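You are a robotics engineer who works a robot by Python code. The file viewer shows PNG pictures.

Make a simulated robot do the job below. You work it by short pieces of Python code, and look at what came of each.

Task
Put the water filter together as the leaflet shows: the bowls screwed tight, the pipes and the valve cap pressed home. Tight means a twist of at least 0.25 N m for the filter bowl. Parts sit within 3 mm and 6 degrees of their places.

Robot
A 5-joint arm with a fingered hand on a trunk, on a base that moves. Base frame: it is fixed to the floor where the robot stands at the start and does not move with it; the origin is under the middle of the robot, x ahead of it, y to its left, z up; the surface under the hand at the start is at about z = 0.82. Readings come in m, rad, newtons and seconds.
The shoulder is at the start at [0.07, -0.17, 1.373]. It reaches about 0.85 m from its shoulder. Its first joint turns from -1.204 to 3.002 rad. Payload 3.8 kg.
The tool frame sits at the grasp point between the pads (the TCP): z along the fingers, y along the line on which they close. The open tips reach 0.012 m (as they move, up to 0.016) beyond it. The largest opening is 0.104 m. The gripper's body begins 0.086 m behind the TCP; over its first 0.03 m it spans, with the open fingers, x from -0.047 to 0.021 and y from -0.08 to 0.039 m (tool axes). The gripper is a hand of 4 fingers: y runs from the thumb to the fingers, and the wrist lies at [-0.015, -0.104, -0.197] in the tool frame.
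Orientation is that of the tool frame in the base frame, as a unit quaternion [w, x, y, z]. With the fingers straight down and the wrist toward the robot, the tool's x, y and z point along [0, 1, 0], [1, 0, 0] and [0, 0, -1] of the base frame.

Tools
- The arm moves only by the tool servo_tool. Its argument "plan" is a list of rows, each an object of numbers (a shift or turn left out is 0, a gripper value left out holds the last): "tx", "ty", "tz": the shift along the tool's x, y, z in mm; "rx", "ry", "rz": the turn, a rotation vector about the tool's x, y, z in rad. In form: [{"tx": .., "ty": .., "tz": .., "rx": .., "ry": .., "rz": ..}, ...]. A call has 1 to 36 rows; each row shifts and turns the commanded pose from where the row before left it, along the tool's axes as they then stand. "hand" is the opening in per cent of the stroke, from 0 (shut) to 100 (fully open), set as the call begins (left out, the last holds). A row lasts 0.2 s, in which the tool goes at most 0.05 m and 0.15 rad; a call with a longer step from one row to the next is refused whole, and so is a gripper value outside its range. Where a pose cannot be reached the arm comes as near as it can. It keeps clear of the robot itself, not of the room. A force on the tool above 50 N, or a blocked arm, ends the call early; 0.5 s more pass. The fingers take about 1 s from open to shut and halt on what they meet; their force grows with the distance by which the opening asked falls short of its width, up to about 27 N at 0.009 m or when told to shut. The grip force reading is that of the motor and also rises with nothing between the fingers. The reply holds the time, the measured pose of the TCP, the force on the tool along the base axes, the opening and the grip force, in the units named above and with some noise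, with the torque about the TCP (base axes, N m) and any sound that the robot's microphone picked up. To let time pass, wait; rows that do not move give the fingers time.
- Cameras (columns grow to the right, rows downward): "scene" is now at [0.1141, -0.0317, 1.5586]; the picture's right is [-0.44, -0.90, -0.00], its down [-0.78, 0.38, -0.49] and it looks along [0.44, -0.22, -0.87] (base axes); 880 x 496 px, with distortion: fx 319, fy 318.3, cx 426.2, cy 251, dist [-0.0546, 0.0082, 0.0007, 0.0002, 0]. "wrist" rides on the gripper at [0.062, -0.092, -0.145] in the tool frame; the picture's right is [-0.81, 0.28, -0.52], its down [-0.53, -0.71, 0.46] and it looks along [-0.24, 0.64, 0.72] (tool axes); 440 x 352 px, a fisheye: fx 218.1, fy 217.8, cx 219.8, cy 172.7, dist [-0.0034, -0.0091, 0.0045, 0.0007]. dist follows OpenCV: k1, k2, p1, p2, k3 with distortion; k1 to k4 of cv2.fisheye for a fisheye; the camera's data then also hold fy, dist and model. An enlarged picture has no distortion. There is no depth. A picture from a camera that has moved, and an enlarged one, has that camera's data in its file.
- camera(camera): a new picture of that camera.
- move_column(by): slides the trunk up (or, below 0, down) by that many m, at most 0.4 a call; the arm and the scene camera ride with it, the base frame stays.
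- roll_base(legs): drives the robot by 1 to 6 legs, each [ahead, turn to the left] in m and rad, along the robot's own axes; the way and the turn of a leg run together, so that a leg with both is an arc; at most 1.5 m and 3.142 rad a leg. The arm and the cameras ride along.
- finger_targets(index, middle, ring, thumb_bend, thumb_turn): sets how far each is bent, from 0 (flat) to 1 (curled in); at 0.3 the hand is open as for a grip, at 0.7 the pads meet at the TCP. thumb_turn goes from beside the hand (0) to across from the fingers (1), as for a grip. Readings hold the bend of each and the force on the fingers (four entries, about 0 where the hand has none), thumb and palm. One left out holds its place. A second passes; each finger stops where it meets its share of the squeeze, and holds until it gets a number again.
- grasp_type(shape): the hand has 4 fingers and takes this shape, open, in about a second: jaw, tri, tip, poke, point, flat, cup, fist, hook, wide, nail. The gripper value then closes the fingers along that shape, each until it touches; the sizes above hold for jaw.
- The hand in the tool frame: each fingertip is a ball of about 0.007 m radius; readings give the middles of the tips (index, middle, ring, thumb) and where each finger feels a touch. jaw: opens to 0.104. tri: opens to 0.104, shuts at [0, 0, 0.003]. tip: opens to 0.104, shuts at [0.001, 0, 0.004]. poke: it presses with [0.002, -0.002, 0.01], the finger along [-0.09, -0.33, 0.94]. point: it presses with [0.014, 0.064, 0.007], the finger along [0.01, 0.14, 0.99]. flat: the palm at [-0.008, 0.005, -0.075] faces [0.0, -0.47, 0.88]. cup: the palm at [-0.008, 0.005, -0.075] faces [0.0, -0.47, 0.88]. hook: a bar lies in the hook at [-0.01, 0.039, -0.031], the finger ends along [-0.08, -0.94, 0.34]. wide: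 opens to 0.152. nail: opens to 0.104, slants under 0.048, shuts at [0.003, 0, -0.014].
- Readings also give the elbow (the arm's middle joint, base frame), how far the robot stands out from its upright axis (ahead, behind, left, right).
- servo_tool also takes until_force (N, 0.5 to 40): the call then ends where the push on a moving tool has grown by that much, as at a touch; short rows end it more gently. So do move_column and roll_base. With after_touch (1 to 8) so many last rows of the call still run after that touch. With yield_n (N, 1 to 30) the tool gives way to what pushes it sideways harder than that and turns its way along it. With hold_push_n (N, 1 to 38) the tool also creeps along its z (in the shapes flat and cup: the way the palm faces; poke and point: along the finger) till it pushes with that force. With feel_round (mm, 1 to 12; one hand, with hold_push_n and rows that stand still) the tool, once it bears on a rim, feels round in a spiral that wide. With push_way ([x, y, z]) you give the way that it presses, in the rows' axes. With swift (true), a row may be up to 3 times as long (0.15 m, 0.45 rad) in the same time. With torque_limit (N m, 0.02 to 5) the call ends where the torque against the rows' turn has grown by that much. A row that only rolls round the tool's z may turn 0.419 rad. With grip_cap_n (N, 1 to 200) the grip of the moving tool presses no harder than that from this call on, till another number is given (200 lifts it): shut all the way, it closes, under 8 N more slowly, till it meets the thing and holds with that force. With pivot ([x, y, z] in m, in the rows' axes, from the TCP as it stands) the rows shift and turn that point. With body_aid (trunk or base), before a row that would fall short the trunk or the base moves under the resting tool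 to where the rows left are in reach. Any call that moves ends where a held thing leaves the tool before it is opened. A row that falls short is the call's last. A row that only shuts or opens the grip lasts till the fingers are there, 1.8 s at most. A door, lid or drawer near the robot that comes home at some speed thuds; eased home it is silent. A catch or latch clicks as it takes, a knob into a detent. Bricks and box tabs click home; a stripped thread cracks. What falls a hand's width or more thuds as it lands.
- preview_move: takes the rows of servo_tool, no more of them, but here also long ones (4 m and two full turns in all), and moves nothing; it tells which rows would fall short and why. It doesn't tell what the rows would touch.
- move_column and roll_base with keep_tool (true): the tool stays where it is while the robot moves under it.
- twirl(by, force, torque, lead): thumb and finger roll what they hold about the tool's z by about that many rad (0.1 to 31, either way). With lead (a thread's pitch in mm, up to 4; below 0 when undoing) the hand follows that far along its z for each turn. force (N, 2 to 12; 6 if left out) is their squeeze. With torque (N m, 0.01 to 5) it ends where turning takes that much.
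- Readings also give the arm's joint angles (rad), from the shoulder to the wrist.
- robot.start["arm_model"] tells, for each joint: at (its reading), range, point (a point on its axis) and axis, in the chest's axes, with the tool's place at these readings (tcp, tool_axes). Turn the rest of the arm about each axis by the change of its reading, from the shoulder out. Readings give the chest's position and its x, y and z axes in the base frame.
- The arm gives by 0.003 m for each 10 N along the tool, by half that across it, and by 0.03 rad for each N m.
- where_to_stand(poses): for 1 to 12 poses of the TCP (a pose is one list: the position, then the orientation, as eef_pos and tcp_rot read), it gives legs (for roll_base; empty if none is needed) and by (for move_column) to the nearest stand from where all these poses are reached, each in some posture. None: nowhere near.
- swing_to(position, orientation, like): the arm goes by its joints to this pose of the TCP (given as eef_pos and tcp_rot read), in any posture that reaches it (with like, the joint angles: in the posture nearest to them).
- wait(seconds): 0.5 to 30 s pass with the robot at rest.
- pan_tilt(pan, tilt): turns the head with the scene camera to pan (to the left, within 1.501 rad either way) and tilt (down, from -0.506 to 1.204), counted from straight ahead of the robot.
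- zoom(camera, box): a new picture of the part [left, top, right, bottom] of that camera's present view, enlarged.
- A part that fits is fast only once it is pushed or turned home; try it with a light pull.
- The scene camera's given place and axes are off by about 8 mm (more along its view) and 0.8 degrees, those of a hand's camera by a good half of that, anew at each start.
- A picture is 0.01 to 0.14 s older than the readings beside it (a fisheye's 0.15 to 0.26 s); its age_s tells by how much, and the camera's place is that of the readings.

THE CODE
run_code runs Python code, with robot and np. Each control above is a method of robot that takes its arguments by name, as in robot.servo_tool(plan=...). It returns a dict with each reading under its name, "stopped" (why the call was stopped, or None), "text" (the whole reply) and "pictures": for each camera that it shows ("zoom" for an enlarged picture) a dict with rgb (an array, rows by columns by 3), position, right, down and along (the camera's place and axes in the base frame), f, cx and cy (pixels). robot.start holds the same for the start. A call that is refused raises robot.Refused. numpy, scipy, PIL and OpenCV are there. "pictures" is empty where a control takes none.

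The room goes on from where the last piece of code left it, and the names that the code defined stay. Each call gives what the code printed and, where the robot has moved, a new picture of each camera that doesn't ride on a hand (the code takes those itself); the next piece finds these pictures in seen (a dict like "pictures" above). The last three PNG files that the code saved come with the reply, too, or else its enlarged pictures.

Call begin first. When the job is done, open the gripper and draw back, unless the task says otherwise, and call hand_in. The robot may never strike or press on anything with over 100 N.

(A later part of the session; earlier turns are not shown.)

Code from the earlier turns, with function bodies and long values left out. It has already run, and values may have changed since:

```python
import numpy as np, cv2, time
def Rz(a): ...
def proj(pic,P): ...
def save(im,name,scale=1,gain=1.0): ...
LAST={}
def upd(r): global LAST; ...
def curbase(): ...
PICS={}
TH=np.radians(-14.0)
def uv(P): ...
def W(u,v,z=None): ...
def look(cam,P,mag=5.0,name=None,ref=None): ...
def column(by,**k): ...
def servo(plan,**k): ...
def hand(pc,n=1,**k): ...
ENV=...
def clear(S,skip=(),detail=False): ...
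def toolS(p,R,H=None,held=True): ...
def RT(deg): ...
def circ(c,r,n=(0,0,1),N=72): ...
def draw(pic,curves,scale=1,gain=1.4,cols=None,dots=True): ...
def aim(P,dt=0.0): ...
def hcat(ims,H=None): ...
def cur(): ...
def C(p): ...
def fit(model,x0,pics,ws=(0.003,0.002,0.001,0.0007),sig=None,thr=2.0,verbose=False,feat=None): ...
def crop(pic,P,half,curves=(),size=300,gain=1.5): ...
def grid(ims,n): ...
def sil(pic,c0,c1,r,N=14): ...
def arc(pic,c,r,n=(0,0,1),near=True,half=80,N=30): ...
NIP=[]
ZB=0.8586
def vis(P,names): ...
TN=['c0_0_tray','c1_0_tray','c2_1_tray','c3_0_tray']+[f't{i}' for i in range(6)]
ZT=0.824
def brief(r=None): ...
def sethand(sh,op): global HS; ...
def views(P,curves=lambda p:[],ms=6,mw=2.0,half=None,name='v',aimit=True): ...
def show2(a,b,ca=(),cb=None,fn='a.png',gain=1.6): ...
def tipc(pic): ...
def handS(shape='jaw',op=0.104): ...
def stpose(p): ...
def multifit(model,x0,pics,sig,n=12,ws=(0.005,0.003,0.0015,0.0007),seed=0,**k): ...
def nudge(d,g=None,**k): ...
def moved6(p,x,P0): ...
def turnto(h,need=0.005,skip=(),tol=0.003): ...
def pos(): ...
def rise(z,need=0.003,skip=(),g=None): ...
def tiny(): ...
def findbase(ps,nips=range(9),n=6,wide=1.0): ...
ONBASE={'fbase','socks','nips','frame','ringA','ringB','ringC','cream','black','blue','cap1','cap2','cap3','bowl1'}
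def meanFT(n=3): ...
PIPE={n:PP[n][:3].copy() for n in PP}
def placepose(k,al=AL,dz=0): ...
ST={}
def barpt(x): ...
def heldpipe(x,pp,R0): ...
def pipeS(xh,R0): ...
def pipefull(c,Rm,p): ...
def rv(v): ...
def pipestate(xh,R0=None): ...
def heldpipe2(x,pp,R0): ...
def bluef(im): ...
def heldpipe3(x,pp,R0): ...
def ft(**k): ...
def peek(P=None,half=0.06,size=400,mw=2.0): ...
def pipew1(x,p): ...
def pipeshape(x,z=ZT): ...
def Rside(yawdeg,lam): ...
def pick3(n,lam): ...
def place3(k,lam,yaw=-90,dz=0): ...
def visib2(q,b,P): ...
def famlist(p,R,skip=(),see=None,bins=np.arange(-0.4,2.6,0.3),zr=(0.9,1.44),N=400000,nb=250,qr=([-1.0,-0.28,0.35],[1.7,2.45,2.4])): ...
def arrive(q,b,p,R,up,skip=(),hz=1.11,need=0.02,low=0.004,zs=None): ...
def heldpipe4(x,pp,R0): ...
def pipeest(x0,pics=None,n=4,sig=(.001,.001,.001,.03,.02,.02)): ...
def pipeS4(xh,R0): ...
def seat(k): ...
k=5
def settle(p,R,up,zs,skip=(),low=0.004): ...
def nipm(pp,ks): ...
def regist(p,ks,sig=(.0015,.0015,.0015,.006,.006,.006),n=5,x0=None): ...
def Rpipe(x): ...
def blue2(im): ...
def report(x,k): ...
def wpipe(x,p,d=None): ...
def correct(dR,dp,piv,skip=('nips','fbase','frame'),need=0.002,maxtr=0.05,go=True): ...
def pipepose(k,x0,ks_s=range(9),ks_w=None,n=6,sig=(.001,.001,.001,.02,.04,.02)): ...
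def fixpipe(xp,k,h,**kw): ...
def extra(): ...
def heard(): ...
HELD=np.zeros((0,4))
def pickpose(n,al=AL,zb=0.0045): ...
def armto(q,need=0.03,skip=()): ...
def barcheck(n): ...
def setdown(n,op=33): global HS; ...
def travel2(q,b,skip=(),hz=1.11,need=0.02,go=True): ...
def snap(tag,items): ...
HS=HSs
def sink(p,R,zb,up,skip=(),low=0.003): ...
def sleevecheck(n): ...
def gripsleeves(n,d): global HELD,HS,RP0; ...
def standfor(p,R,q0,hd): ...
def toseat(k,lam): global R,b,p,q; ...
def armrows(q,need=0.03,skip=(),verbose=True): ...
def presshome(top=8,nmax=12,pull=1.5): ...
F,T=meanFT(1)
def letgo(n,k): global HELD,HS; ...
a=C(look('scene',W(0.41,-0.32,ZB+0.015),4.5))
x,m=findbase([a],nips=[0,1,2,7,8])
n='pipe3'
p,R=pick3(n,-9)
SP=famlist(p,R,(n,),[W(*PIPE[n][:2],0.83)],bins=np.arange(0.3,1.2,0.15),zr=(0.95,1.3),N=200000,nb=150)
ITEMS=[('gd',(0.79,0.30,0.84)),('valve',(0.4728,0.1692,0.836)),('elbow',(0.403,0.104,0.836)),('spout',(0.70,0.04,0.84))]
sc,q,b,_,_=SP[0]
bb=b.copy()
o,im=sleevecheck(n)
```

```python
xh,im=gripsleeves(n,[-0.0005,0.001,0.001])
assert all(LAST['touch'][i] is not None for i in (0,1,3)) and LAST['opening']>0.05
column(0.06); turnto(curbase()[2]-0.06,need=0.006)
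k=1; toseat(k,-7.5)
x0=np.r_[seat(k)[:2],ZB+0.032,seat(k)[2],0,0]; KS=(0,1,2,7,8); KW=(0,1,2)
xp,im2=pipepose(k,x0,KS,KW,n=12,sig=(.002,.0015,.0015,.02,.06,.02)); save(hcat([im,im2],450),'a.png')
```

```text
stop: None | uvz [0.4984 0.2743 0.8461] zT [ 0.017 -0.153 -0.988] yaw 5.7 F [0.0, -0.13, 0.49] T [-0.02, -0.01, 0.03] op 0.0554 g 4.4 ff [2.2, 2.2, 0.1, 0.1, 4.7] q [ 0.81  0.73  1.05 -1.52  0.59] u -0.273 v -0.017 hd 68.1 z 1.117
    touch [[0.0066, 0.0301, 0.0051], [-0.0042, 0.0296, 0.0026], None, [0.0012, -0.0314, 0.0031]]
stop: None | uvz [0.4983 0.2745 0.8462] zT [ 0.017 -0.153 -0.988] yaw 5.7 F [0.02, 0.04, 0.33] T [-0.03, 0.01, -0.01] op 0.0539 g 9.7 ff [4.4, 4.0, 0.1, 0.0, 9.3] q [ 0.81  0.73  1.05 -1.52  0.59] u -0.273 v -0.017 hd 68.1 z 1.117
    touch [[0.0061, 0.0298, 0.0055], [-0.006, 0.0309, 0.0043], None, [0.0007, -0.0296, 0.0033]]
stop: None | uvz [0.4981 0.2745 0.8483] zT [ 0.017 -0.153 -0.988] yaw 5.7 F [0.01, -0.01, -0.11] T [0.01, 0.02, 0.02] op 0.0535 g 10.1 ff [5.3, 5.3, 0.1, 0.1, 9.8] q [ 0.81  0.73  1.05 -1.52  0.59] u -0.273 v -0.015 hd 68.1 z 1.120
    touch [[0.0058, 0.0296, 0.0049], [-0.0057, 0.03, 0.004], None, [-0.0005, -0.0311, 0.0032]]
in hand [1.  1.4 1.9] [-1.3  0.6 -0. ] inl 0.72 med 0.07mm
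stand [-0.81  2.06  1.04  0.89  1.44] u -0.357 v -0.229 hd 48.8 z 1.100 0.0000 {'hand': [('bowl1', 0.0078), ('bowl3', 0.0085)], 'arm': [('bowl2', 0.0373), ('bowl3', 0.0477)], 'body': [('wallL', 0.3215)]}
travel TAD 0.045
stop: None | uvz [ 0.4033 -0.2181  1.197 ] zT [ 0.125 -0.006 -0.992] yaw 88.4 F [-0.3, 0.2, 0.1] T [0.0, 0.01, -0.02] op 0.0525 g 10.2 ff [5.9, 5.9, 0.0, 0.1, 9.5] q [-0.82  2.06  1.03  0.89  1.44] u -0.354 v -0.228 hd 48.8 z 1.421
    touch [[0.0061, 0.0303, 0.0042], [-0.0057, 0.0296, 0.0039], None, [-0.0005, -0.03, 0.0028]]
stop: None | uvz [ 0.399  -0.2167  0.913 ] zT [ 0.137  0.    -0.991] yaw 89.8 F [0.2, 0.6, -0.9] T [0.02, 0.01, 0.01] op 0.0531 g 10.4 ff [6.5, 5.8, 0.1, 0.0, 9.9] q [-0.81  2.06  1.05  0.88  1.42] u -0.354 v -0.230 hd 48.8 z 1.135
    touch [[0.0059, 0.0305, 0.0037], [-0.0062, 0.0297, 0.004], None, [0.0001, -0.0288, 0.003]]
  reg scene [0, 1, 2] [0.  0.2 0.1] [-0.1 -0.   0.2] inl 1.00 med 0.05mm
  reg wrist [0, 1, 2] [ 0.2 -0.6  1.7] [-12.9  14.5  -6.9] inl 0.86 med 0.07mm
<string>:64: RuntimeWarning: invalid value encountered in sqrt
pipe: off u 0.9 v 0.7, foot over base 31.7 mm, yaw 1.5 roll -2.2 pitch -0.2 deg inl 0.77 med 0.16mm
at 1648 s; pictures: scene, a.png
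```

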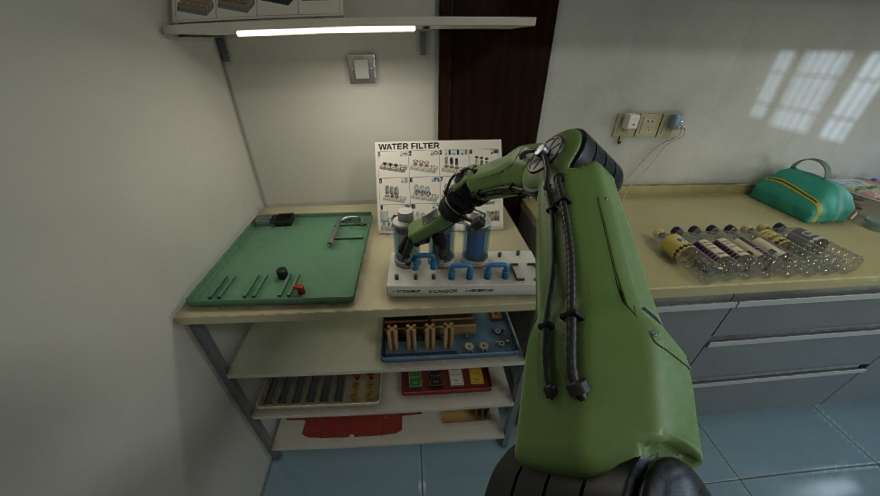

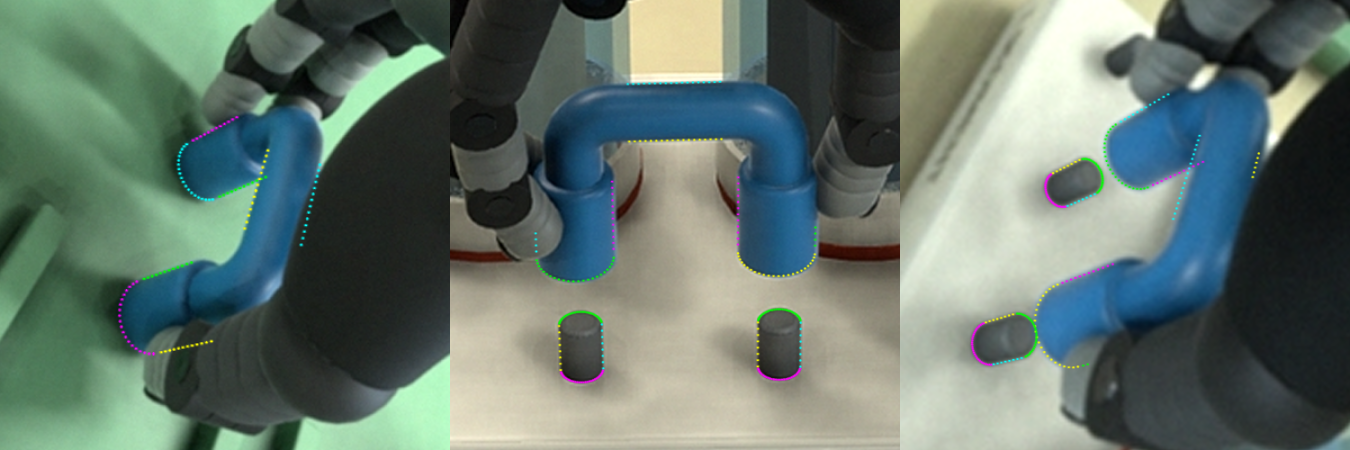

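```python
def regist(p,ks,sig=(.0015,.0015,.0015,.002,.002,.002),n=5,x0=None):
    P0=stpose(p)[0]; H_,W_=p['rgb'].shape[:2]
    ks=[k for k in ks if 8<proj(p,W(*NIP[k],ZB))[0][0]<W_-8 and 8<proj(p,W(*NIP[k],ZB))[0][1]<H_-8]
    cs=nipm(p,ks); mod=lambda x,q:[(c-P0-x[:3])@rv(x[3:])+P0 for c in cs]
    x=multifit(mod,np.zeros(6) if x0 is None else x0,[p],np.array(sig),n=n,ws=(0.004,0.002,0.001,0.0006))
    regist.x=x; print('  reg',p['cam'],ks,(uv(x[:3])*1e3).round(1),(uv(x[3:])*1e3).round(1),fit.info); return moved6(p,x,P0)
s=seat(k); xt=np.r_[s[:2],ZB+0.019,s[2],np.radians(-1.0),0]
x=correct(Rpipe(xt)@Rpipe(xp).T,W(*(xt[:3]-xp[:3])),W(*xp[:3]),maxtr=0.06); brief(); aim(W(*xt[:3]))
xp,im=pipepose(k,xt,KS,KW); save(im,'a.png')
```

```text
correct: dq [-0.007  0.004 -0.006  0.003  0.034] trunk -0.0122 turn 0.0000 res [ 0.  0. -0.  0.  0.  0.] [('bowl1', 0.0076)] [('bowl2', 0.0504), ('bowl3', 0.0608)]
stop: None | uvz [ 0.399  -0.2177  0.9009] zT [ 0.117 -0.006 -0.993] yaw 88.2 F [-0.7, -0.4, -0.5] T [-0.03, -0.01, -0.03] op 0.0531 g 9.8 ff [6.7, 5.8, 0.1, 0.0, 9.9] q [-0.81  2.06  1.04  0.89  1.46] u -0.355 v -0.230 hd 48.8 z 1.122
    touch [[0.0061, 0.0302, 0.0038], [-0.0052, 0.0301, 0.0034], None, [-0.0004, -0.03, 0.0026]]
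  reg scene [0, 1, 2] [ 0.5  0.3 -0.1] [-0.3  0.   0.3] inl 0.79 med 0.03mm
  reg wrist [0, 1, 2] [-1.4 -0.2 -1.3] [10.2 -1.3  4.2] inl 0.56 med 0.10mm
pipe: off u -0.3 v 0.7, foot over base 19.5 mm, yaw -0.3 roll -0.2 pitch 0.0 deg inl 0.78 med 0.11mm
at 1651 s; pictures: scene, a.png
```

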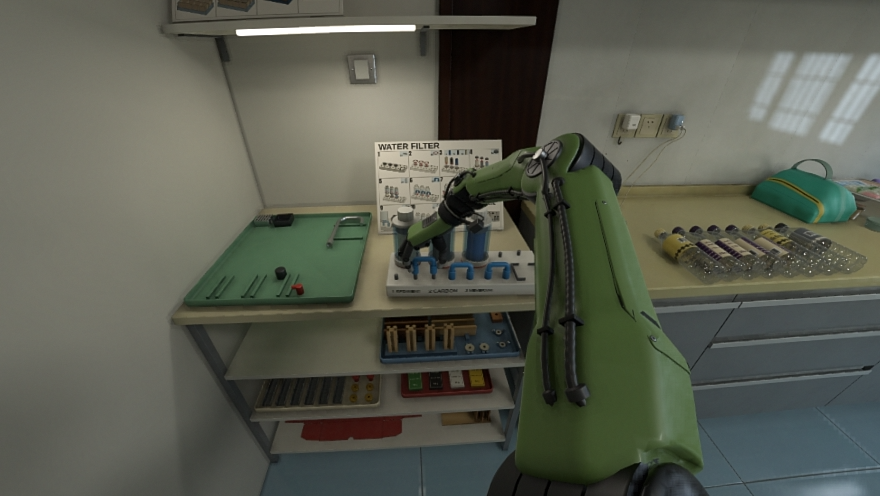

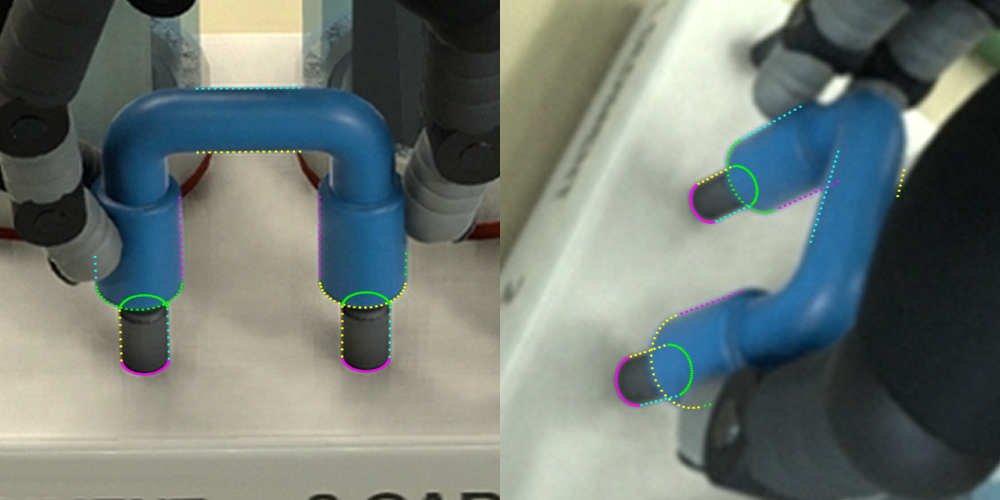

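```python
nudge([0.0002,-0.0007,0])
column(-0.0165,until_force=3); brief(); st=LAST['stopped']; F,T=meanFT(1); print(F,heard()); ok=False
if not st and F[2]<1:
    servo([{}]*4,hand=0,grip_cap_n=18); ok=presshome(); print(ok)
if ok: letgo('pipe3',1)
a=C(look('scene',W(0.41,-0.27,ZB+0.015),4.5)); save(draw(a,[c for kk in (1,3,5) for c in wpipe(np.r_[seat(kk)[:2],ZB,seat(kk)[2],0,0],a)],1,1.6),'a.png')
```

```text
stop: None | uvz [ 0.3994 -0.2194  0.8837] zT [ 0.117 -0.004 -0.993] yaw 88.1 F [0.2, 0.0, 0.7] T [-0.02, -0.02, 0.03] op 0.0531 g 10.0 ff [6.9, 6.1, 0.1, 0.0, 9.7] q [-0.81  2.06  1.04  0.89  1.46] u -0.355 v -0.231 hd 48.8 z 1.106
    touch [[0.0056, 0.0301, 0.0044], [-0.0059, 0.0314, 0.0035], None, [0.0005, -0.0302, 0.0029]]
[0.74 0.12 0.04] []
press 0.8825 [ 0.1  -1.04 -0.33] None []
press 0.8821 [ 1.53 -0.46  0.05] None []
press 0.8802 [ 0.61 -0.52  0.01] None []
press 0.8802 [1.11 0.   1.63] None []
press 0.8801 [1.52 0.27 2.31] None []
press 0.8797 [ 1.06 -0.16  4.54] None ['heard: snap']
press 0.8798 [ 1.62 -0.87  7.15] None []
press 0.8796 [ 0.79 -0.79  8.75] None []
pull 0.8799 [ 0.87 -0.64  4.98] []
pull 0.8801 [ 1.96 -1.09  2.21] []
pull 0.8796 [3.24 0.09 0.15] []
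pull 0.8796 [ 3.42 -0.24 -0.3 ] []
pull 0.88 [ 1.76  0.58 -2.67] []
True
stop: None | uvz [ 0.3994 -0.2184  0.9387] zT [ 0.113 -0.002 -0.994] yaw 88.3 F [0.1, -0.3, -0.3] T [0.0, -0.02, -0.01] op 0.0668 g 0.0 ff [0.0, 0.0, 0.0, 0.0, 0.0] q [-0.81  2.06  1.03  0.9   1.46] u -0.355 v -0.230 hd 48.8 z 1.159
at 1674 s; pictures: scene, a.png
```

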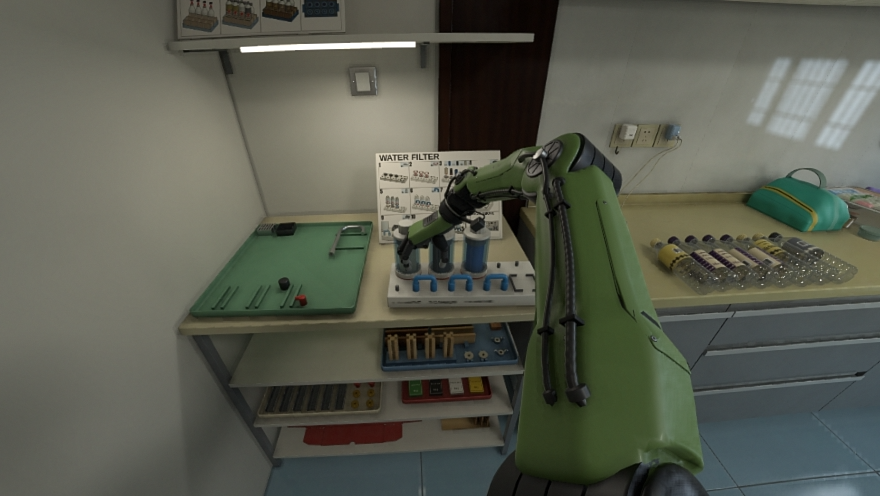

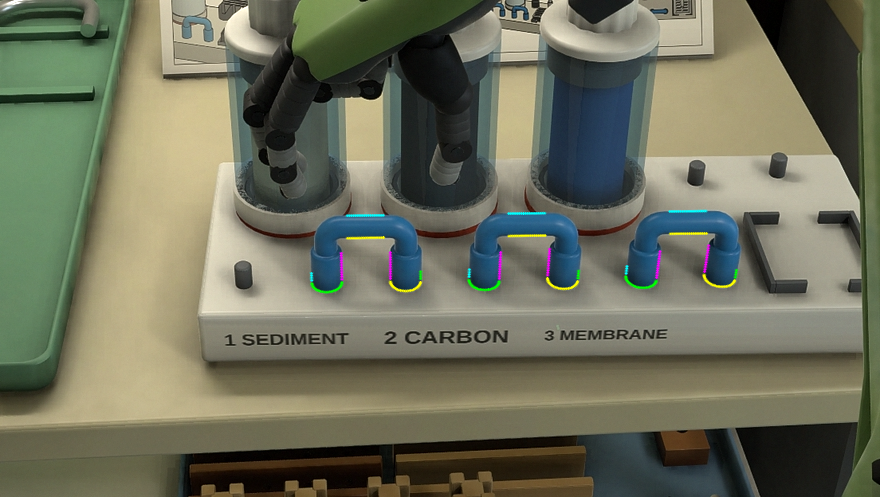

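```python
snap('s3',ITEMS)
ims=[]
for nm,P in (('elbow',(0.403,0.104,0.836)),('valve',(0.4728,0.1692,0.836))):
    vs=[C('s2_'+nm),C('s3_'+nm)]+vis(W(*P),TN); print(nm,len(vs),[uv(v['position']).round(2) for v in vs])
    ims+=[crop(v,W(*P),0.028,(),260,2.2) for v in (vs[1:]+vs[:1])[:10]]
    while len(ims)%5: ims.append(np.zeros_like(ims[0]))
save(grid(ims,5),'a.png')
```

```text
elbow 7 [array([-0.25, -0.24,  1.38]), array([-0.23, -0.16,  1.38]), array([0.12, 0.06, 1.57]), array([0.13, 0.01, 1.67]), array([-0.16, -0.04,  1.57]), array([0.01, 0.01, 1.56]), array([0.01, 0.01, 1.56])]
valve 9 [array([-0.25, -0.23,  1.39]), array([-0.24, -0.15,  1.39]), array([0.12, 0.06, 1.57]), array([0.13, 0.05, 1.48]), array([0.13, 0.01, 1.67]), array([-0.16, -0.04,  1.57]), array([0.01, 0.01, 1.56]), array([0.01, 0.01, 1.56]), array([0.01, 0.01, 1.56])]
at 1679 s; pictures: scene, a.png
```

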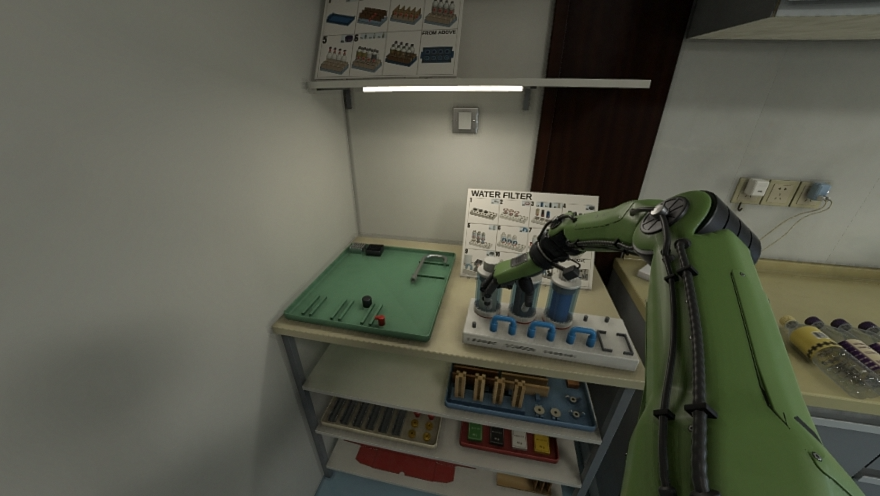

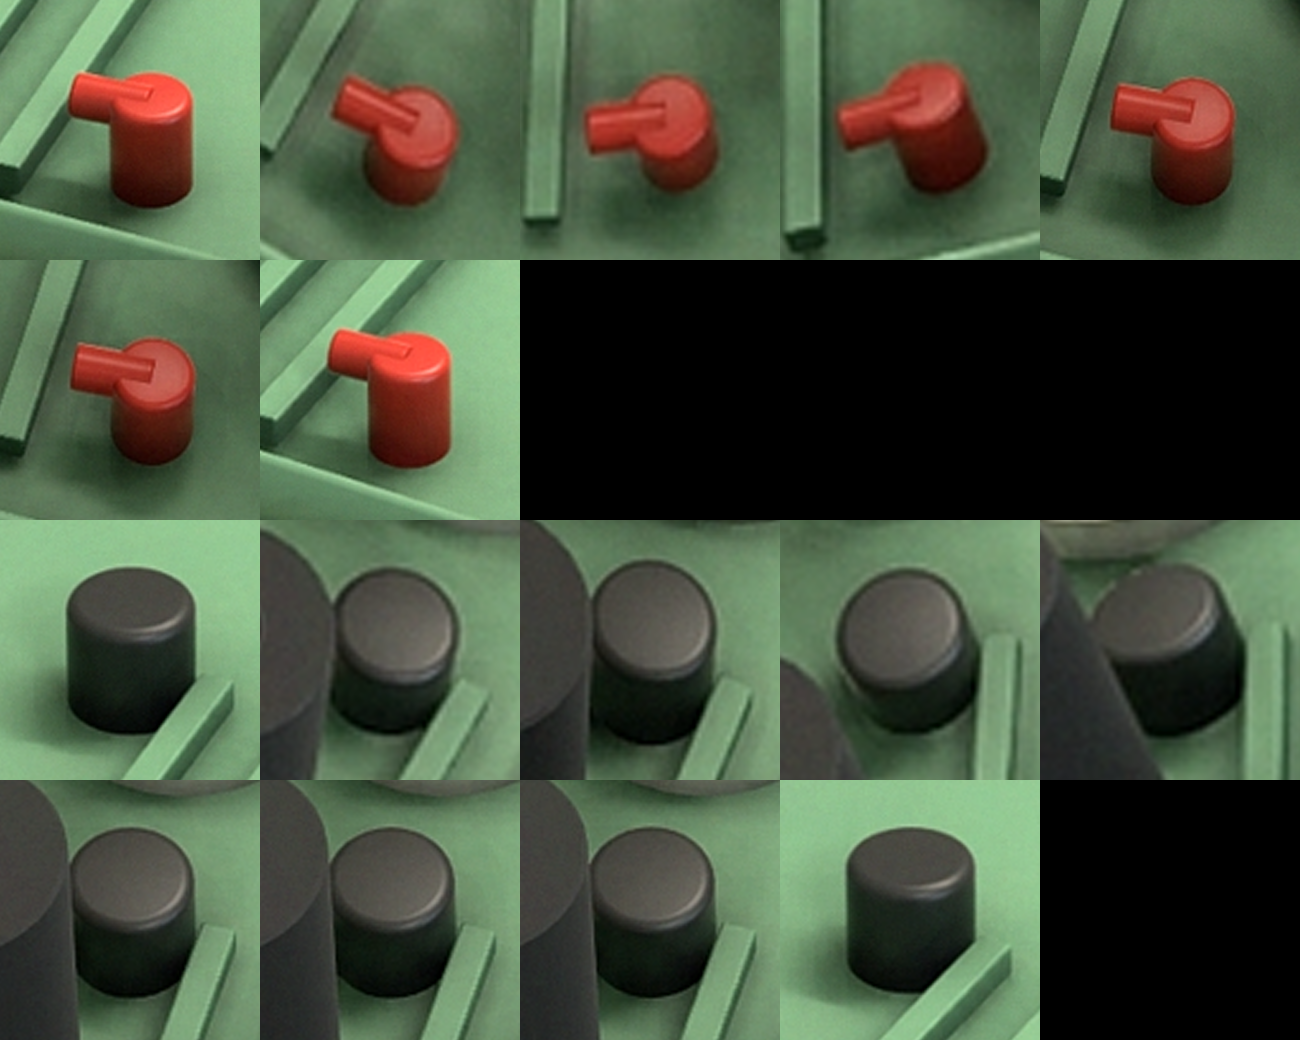

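```python
def cyl3(p,c,nn,r,h,rr=0.0012):
    return [arc(p,c+nn*(h-rr*0.3),r-rr*0.3,nn,False,70,20),arc(p,c,r,nn,True,85,26)]+sil(p,c+nn*0.002,c+nn*(h-0.004),r,12)
def elbow3(p,c,Rm,d):
    r,h,rs,hs,L=d; e,nn=Rm[:,0],Rm[:,2]
    o=[arc(p,c,r,nn,True,85,26)]+sil(p,c+nn*0.002,c+nn*(h-0.008),r,12)+sil(p,c+nn*hs+e*0.0105,c+nn*hs+e*(L-0.001),rs,12)
    far=(p['position']-(c+nn*hs+e*L))@e<0
    o+=[arc(p,c+nn*hs+e*L,rs,e,far,70,10)]
    t=circ(c+nn*(h-0.0004),r-0.0004,nn,48); dv=p['position']-c; k=((t-c)@e<0.002)&((t-c-nn*h)@(dv-nn*(dv@nn))<-0.002)
    i=np.where(k)[0]
    if len(i)>3:
        br=np.where(np.diff(i)>1)[0]
        if len(br): i=np.r_[i[br[0]+1:],i[:br[0]+1]]
        o+=[t[i]]
    return o
P=W(0.403,0.104,0.836); vs=[C('s2_elbow'),C('s3_elbow')]+vis(P,TN)[:4]
def el_fixed(x,p): return elbow3(p,W(x[0],x[1],ZT),Rz(TH+x[2]),x[3:])[:6]
xe=multifit(el_fixed,[0.402,0.099,np.radians(88),0.0087,0.025,0.005,0.021,0.018],vs,[.0007,.0007,.04,.0003,.0005,.0003,.001,.001],n=5,ws=(0.002,0.001,0.0005)); print(xe,np.degrees(xe[2]),fit.info)
ims=[crop(v,P,0.025,elbow3(v,W(xe[0],xe[1],ZT),Rz(TH+xe[2]),xe[3:]),300,2.0) for v in vs[1:5]]
P=W(0.4728,0.1692,0.836); vs=[C('s2_valve'),C('s3_valve')]+vis(P,TN)[:3]
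mv=lambda x,p:cyl3(p,W(x[0],x[1],ZT),np.array([0,0,1.]),x[2],x[3],0.002)
xv=multifit(mv,[0.4728,0.1692,0.0137,0.025],vs,[.0007,.0007,.0003,.0007],n=4,ws=(0.002,0.001,0.0005)); print(xv,fit.info)
ims+=[crop(v,P,0.025,mv(xv,v),300,2.0) for v in vs[:4]]
save(grid(ims,4),'a.png')
```

```text
[0.402  0.099  1.6192 0.0087 0.025  0.0049 0.02   0.017 ] 92.77418015547788 inl 0.91 med 0.13mm
[0.4726 0.169  0.0138 0.0254] inl 0.74 med 0.14mm
at 1679 s; pictures: a.png
```

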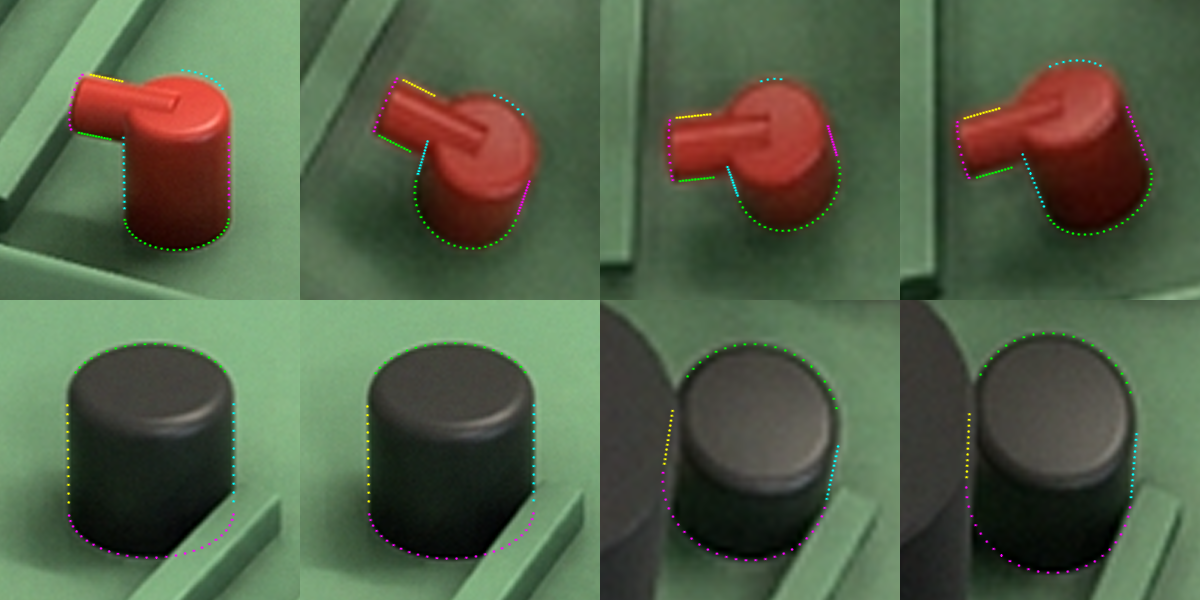

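```python
EL=np.array([0.402,0.099,xe[2]]); ED=np.array([0.0086,0.024,0.0049,0.020,0.017]); VC=np.array([0.4726,0.169]); VD=(0.0136,0.025)
im=PICS['leaf2']['rgb']; srcp=np.float32([[701,405],[933,353],[947,446],[715,499]])/1.5
M=cv2.getPerspectiveTransform(srcp,np.float32([[60,60],[1266,60],[1266,534],[60,534]]))
save(np.clip(cv2.warpPerspective(im,M,(1326,594),flags=cv2.INTER_CUBIC)*1.7,0,255).astype(np.uint8),'a.png')
def Rgen(yaw,al,lam): return RT(yaw)@rv([-np.radians(al),0,0])@rv([0,np.radians(lam),0])
print('elbow')
for yaw in (-2,8):
    for al,lam in ((0,0),(10,0),(15,0),(0,-15),(8,-10),(10,-15),(12,-12),(15,-10)):
        R=Rgen(yaw,al,lam); p=W(*NIP[0],ZB+0.015)-R@[0,0,0.0035]
        print(yaw,al,lam,[clear(toolS(p,R,handS('tri',op),held=False),('nips','fbase'),1) for op in (0.012,0.020)])
print('valve')
for yaw in (-40,-25,-10,0,15,30):
    for al,lam in ((0,0),(0,8)):
        R=Rgen(yaw,al,lam); p=W(*NIP[7],ZB+0.016)-R@[0,0,0.0035]
        print(yaw,al,lam,clear(toolS(p,R,handS('tri',0.032),held=False),('fbase',),3))
```

```text
elbow
-2 0 0 [[('bowl1', -0.0041)], [('bowl1', -0.0104)]]
-2 10 0 [[('bowl1', 0.0032)], [('bowl1', -0.0032)]]
-2 15 0 [[('bowl1', 0.0072)], [('bowl1', 0.0009)]]
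-2 0 -15 [[('bowl1', 0.0008)], [('bowl1', -0.0044)]]
-2 8 -10 [[('bowl1', 0.0046)], [('bowl1', -0.0013)]]
-2 10 -15 [[('bowl1', 0.0079)], [('bowl1', 0.0021)]]
-2 12 -12 [[('bowl1', 0.0083)], [('bowl1', 0.0024)]]
-2 15 -10 [[('bowl1', 0.0101)], [('bowl1', 0.0041)]]
8 0 0 [[('bowl1', -0.0066)], [('bowl1', -0.0073)]]
8 10 0 [[('bowl1', 0.0039)], [('bowl1', -0.0015)]]
8 15 0 [[('bowl1', 0.0074)], [('bowl1', 0.0019)]]
8 0 -15 [[('bowl1', 0.0012)], [('bowl1', 0.0012)]]
8 8 -10 [[('bowl1', 0.0073)], [('bowl1', 0.0024)]]
8 10 -15 [[('bowl1', 0.011)], [('bowl1', 0.0064)]]
8 12 -12 [[('bowl1', 0.0108)], [('bowl1', 0.0059)]]
8 15 -10 [[('bowl1', 0.0119)], [('bowl1', 0.0068)]]
valve
-40 0 0 [('bowl2', -0.014), ('cap1', 0.0036), ('blue', 0.0094)]
-40 0 8 [('bowl2', 0.0013), ('nips', 0.0108), ('cap1', 0.0157)]
-25 0 0 [('bowl2', -0.0024), ('nips', 0.0108), ('cap1', 0.0127)]
-25 0 8 [('nips', 0.0108), ('bowl2', 0.0138), ('ringB', 0.0218)]
-10 0 0 [('bowl2', 0.0088), ('nips', 0.0108), ('cap1', 0.0209)]
-10 0 8 [('nips', 0.0108), ('frame', 0.0234), ('bowl2', 0.0246)]
0 0 0 [('nips', 0.0108), ('bowl2', 0.0143), ('frame', 0.0205)]
0 0 8 [('nips', 0.0108), ('frame', 0.0204), ('bowl2', 0.0292)]
15 0 0 [('nips', 0.0108), ('bowl2', 0.0169), ('frame', 0.0176)]
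15 0 8 [('nips', 0.0108), ('frame', 0.0175), ('bowl2', 0.0244)]
30 0 0 [('nips', 0.0108), ('bowl2', 0.0113), ('frame', 0.0174)]
30 0 8 [('nips', 0.0108), ('frame', 0.0174), ('bowl2', 0.018)]
at 1679 s; pictures: a.png
```

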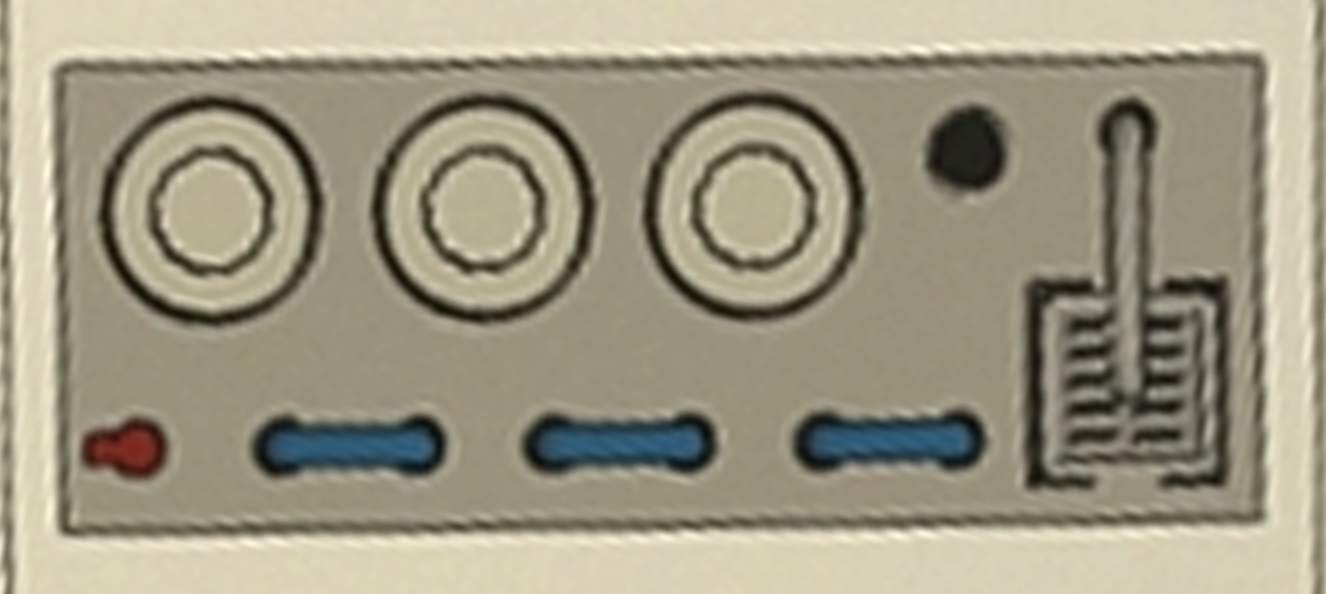

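```python
ENV['valve']=[('cyl',*VC,0.0137,ZT,ZT+0.025)]; ENV['elbow']=[('cyl',*EL[:2],0.0087,ZT,ZT+0.024),('box',0.396,0.407,0.099,0.117,ZT+0.015,ZT+0.025)]
column(0.2); sethand('tri',0.040)
for yaw in (5,15):
    R=RT(yaw); p=W(*VC,ZT+0.0175+0.0035); print(yaw,clear(toolS(p,R),('valve','table'),3)); ST[yaw]=famlist(p,R,('valve',),[W(*VC,0.83)],bins=np.arange(-0.1,0.8,0.15),zr=(0.95,1.3),N=200000,nb=150)
R=RT(0); p=W(*NIP[7],ZB+0.021); print('place'); ST['pv']=famlist(p,R,(),[W(*NIP[7],0.865)],bins=np.arange(-0.3,0.6,0.15),zr=(0.95,1.3),N=200000,nb=150)
tiny()
```

```text
5 [('rails', 0.008), ('elbow', 0.0496), ('trayrim', 0.0644)]
0 sc 2.68 [ 0.68  0.35  1.44 -1.56  0.46] u -0.250 v 0.036 hd 39.3 z 1.145 ('trayrim', 0.1122) vis 0.016
1 sc 2.85 [ 0.67  0.41  1.34 -1.48  0.54] u -0.259 v -0.011 hd 45.6 z 1.168 ('trayrim', 0.1212) vis 0.014
2 sc 2.88 [ 1.05  0.54  1.02 -1.54  0.44] u -0.324 v -0.056 hd 52.9 z 1.038 ('trayrim', 0.1138) vis 0.015
15 [('rails', 0.005), ('elbow', 0.0452), ('trayrim', 0.0655)]
0 sc 2.89 [ 1.11  0.19  0.82 -1.3   0.14] u -0.326 v 0.024 hd 31.1 z 1.090 ('elbow', 0.1328) vis 0.022
1 sc 3.04 [ 1.11  0.25  0.72 -1.2   0.19] u -0.335 v -0.010 hd 36.5 z 1.114 ('elbow', 0.1366) vis 0.022
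2 sc 2.97 [ 1.06  0.38  0.72 -1.19  0.31] u -0.327 v -0.090 hd 48.5 z 1.133 ('elbow', 0.1366) vis 0.019
3 sc 3.00 [ 1.37  0.52  0.72 -1.47  0.17] u -0.349 v -0.064 hd 52.3 z 0.953 ('trayrim', 0.1158) vis 0.020
place
0 sc 2.79 [ 1.39 -0.15  0.54 -1.28 -0.05] u -0.271 v -0.239 hd -10.8 z 1.038 ('bowl2', 0.0652) vis 0.024
1 sc 3.05 [ 1.14 -0.03  0.67 -1.17 -0.02] u -0.284 v -0.260 hd -2.5 z 1.153 ('bowl2', 0.0652) vis 0.024
2 sc 3.10 [ 1.17  0.02  0.72 -1.25  0.01] u -0.296 v -0.280 hd 1.6 z 1.118 ('bowl2', 0.0652) vis 0.024
3 sc 3.08 [ 1.34  0.15  0.73 -1.43  0.06] u -0.320 v -0.320 hd 11.2 z 1.016 ('bowl2', 0.0652) vis 0.023
4 sc 3.05 [ 1.41  0.39  0.68 -1.45  0.1 ] u -0.355 v -0.378 hd 26.8 z 0.983 ('bowl2', 0.0652) vis 0.024
at 1683 s; pictures: scene, a.png
```

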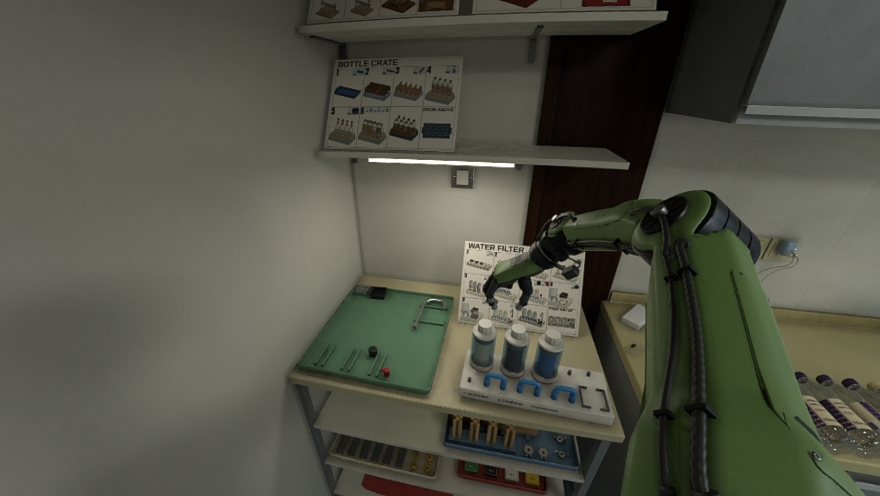

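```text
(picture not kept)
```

```python
R=RT(5); p=W(*VC,ZT+0.0175+0.0035); sc,q,b,_,_=ST[5][1]
travel2(q,b,hz=1.10,need=0.025); brief()
sink(p,R,b[3],0.03); aim(p)
UP=np.array([0,0,1.])
def capcheck(mod,x0,sig,feat=None):
    a,bw=views(p,ms=6,mw=2.2,aimit=False)
    xs=multifit(mod,x0,[a],sig,n=4,ws=(0.002,0.001,0.0006),feat=feat); i1=fit.info
    xw=multifit(mod,x0,[bw],np.array(sig)*2,n=8,ws=(0.003,0.0015,0.0007),feat=feat); P,Rc=cur()
    print('scene',(xs-x0)*1e3,i1,'wrist',(xw-x0)*1e3,fit.info); print('in tool: known',Rc.T@(W(*x0[:2],ZT+0.016)-P),'wrist',Rc.T@(W(*xw[:2],ZT+0.016)-P))
    return xs,xw,hcat([crop(a,p,0.05,mod(xs,a)+tipc(a),460,2.2),crop(bw,p,0.05,mod(xw,bw)+tipc(bw),460,2.0)])
mv=lambda x,pp:cyl3(pp,W(x[0],x[1],ZT),UP,*VD,0.002)
xs,xw,im0=capcheck(mv,VC,[.0007,.0007])
column(p[2]-cur()[0][2],until_force=2.5); brief(); xs,xw,im=capcheck(mv,VC,[.0007,.0007]); save(np.vstack([im0,im]),'a.png')
```

```text
travel TAD 0.028
stop: None | uvz [0.4748 0.166  1.1063] zT [ 0.    -0.003 -1.   ] yaw 5.1 F [-0.4, 0.0, -0.5] T [0.02, 0.03, -0.02] op 0.0403 g 0.0 ff [0.0, 0.0, 0.0, 0.1, 0.0] q [ 0.67  0.41  1.35 -1.48  0.54] u -0.256 v -0.008 hd 45.5 z 1.429
stop: None | uvz [0.4727 0.1684 0.876 ] zT [ 0.001  0.002 -1.   ] yaw 5.0 F [0.2, -0.1, -0.3] T [0.0, 0.05, 0.0] op 0.0403 g 0.0 ff [0.1, 0.0, 0.1, 0.0, 0.0] q [ 0.67  0.41  1.35 -1.49  0.54] u -0.257 v -0.007 hd 45.5 z 1.198
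scene [-0.4879 -0.2463] inl 0.66 med 0.10mm wrist [ 1.2732 -0.4258] inl 0.59 med 0.26mm
in tool: known [ 0.0002 -0.0003  0.0355] wrist [-0.0003  0.001   0.0355]
stop: None | uvz [0.4727 0.1691 0.843 ] zT [-0.002  0.001 -1.   ] yaw 5.0 F [-0.7, -0.7, -0.5] T [0.0, 0.03, 0.0] op 0.0403 g 0.1 ff [0.0, 0.0, 0.0, 0.0, 0.0] q [ 0.67  0.4   1.35 -1.48  0.54] u -0.258 v -0.008 hd 45.5 z 1.169
scene [-0.7426  0.0197] inl 0.39 med 0.25mm wrist [-0.1409  1.5926] inl 0.89 med 0.18mm
in tool: known [-0.0001 -0.0001  0.003 ] wrist [ 0.0015 -0.0001  0.003 ]
at 1711 s; pictures: scene, a.png
```

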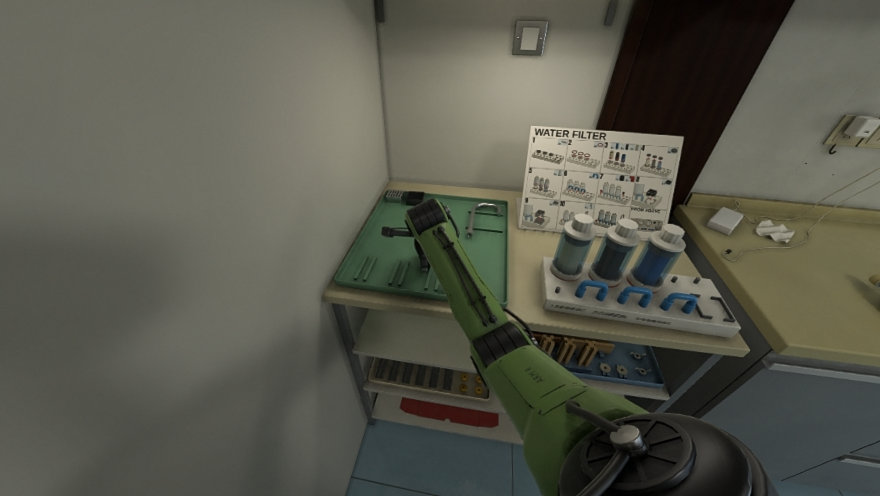

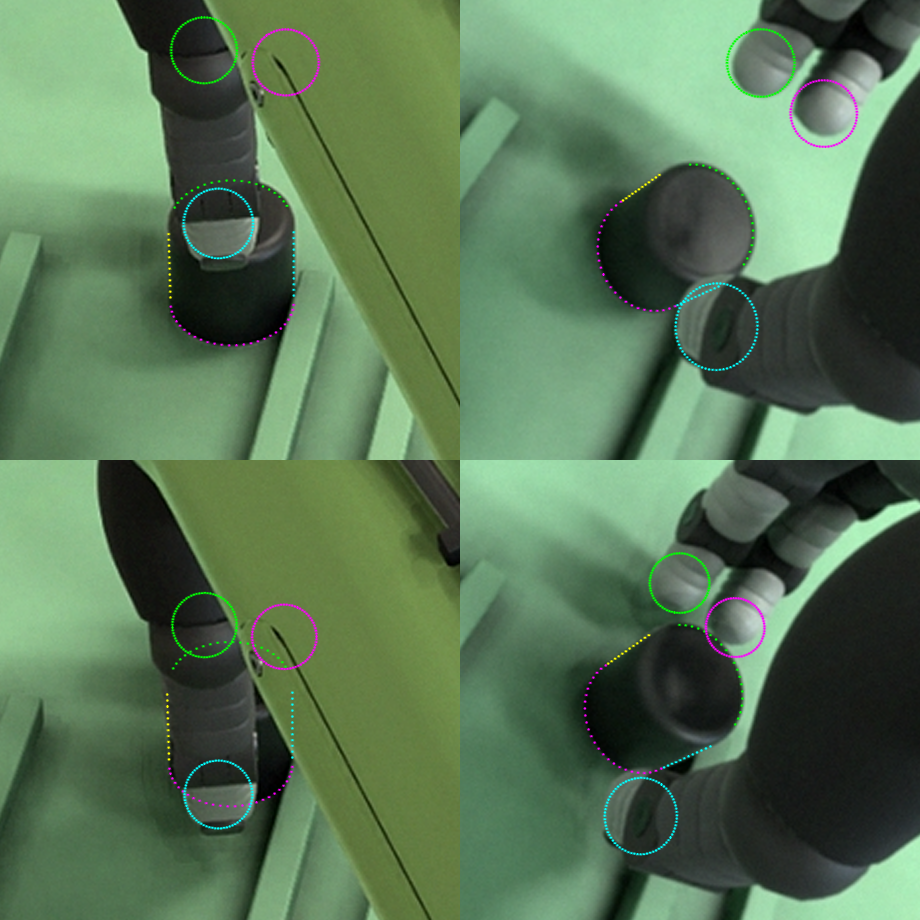

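```python
servo([{}]*7,hand=0,grip_cap_n=5); brief(); servo([{}]*4,hand=0,grip_cap_n=10); brief()
column(0.005); upd(robot.wait(seconds=1)); brief()
assert all(LAST['touch'][i] is not None for i in (0,1,3)) and LAST['opening']>0.015
del ENV['valve']; HELD=np.array([(0,0,0.006,0.0136),(0,0,0.0,0.0136)]); HS=handS('tri',0.022)
column(0.03); rise(1.10)
R=RT(3); p=W(*NIP[7],ZB+0.019); q,b=standfor(p,R,np.array([0.8,0.03,1.2,-1.4,0.02]),4.0)
travel2(q,b,hz=1.10,need=0.025); brief()
sink(p,R,b[3],0.022); aim(p)
a,bw=views(p+[0,0,0.005],ms=6,mw=1.8,aimit=False); show2(a,bw,nipm(a,(7,8))+tipc(a),nipm(bw,(7,8))+tipc(bw))
```

```text
stop: None | uvz [0.4729 0.1689 0.8434] zT [-0.002  0.001 -1.   ] yaw 5.0 F [0.08, 0.02, 0.31] T [-0.02, -0.02, 0.01] op 0.0212 g 4.3 ff [2.7, 2.0, 0.0, 0.0, 4.5] q [ 0.67  0.4   1.35 -1.48  0.54] u -0.258 v -0.008 hd 45.5 z 1.169
    touch [[0.0051, 0.0121, 0.0049], [-0.0074, 0.0125, 0.0044], None, [0.0007, -0.0144, 0.0036]]
stop: None | uvz [0.4728 0.1689 0.8433] zT [-0.002  0.001 -1.   ] yaw 5.0 F [-0.02, 0.16, 0.36] T [-0.01, -0.02, 0.01] op 0.0213 g 10.0 ff [4.7, 4.1, 0.0, 0.0, 9.5] q [ 0.67  0.4   1.35 -1.48  0.54] u -0.258 v -0.008 hd 45.5 z 1.169
    touch [[0.0059, 0.0121, 0.0036], [-0.0067, 0.0119, 0.0043], None, [-0.0001, -0.014, 0.0029]]
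stop: None | uvz [0.4736 0.1688 0.8496] zT [ 0.001  0.002 -1.   ] yaw 5.0 F [-0.02, 0.19, -0.33] T [0.04, 0.0, 0.01] op 0.0203 g 9.6 ff [4.5, 4.1, 0.1, 0.1, 9.3] q [ 0.67  0.41  1.35 -1.5   0.54] u -0.258 v -0.008 hd 45.5 z 1.169
    touch [[0.0072, 0.0123, 0.0042], [-0.0067, 0.0121, 0.0039], None, [-0.0013, -0.014, 0.0031]]
stand [ 0.82  0.01  1.22 -1.38  0.01] u -0.233 v -0.316 hd 4.0 z 1.187 0.0000 {'hand': [('bowl2', 0.0154), ('frame', 0.0233)], 'arm': [('bowl2', 0.067), ('cap1', 0.0863)], 'body': [('table', 0.2713)]}
travel TDA 0.084
stop: None | uvz [ 0.4841 -0.4256  1.0999] zT [-0.002  0.001 -1.   ] yaw 3.0 F [0.0, 0.4, 0.5] T [0.01, -0.01, 0.02] op 0.0198 g 10.0 ff [4.8, 4.6, 0.0, 0.0, 9.1] q [ 0.82  0.01  1.21 -1.38  0.01] u -0.234 v -0.313 hd 4.0 z 1.412
    touch [[0.0069, 0.0127, 0.005], [-0.007, 0.0117, 0.0039], None, [0.0, -0.014, 0.0027]]
stop: None | uvz [ 0.486  -0.4282  0.8996] zT [-0.001 -0.002 -1.   ] yaw 2.9 F [0.4, -0.2, -0.4] T [0.02, 0.02, 0.0] op 0.0196 g 10.0 ff [5.0, 4.8, 0.1, 0.1, 9.2] q [ 0.82  0.01  1.2  -1.38  0.01] u -0.233 v -0.313 hd 4.0 z 1.209
    touch [[0.0061, 0.0126, 0.0053], [-0.0067, 0.0112, 0.0037], None, [-0.0011, -0.0148, 0.0032]]
at 1738 s; pictures: scene, a.png
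```

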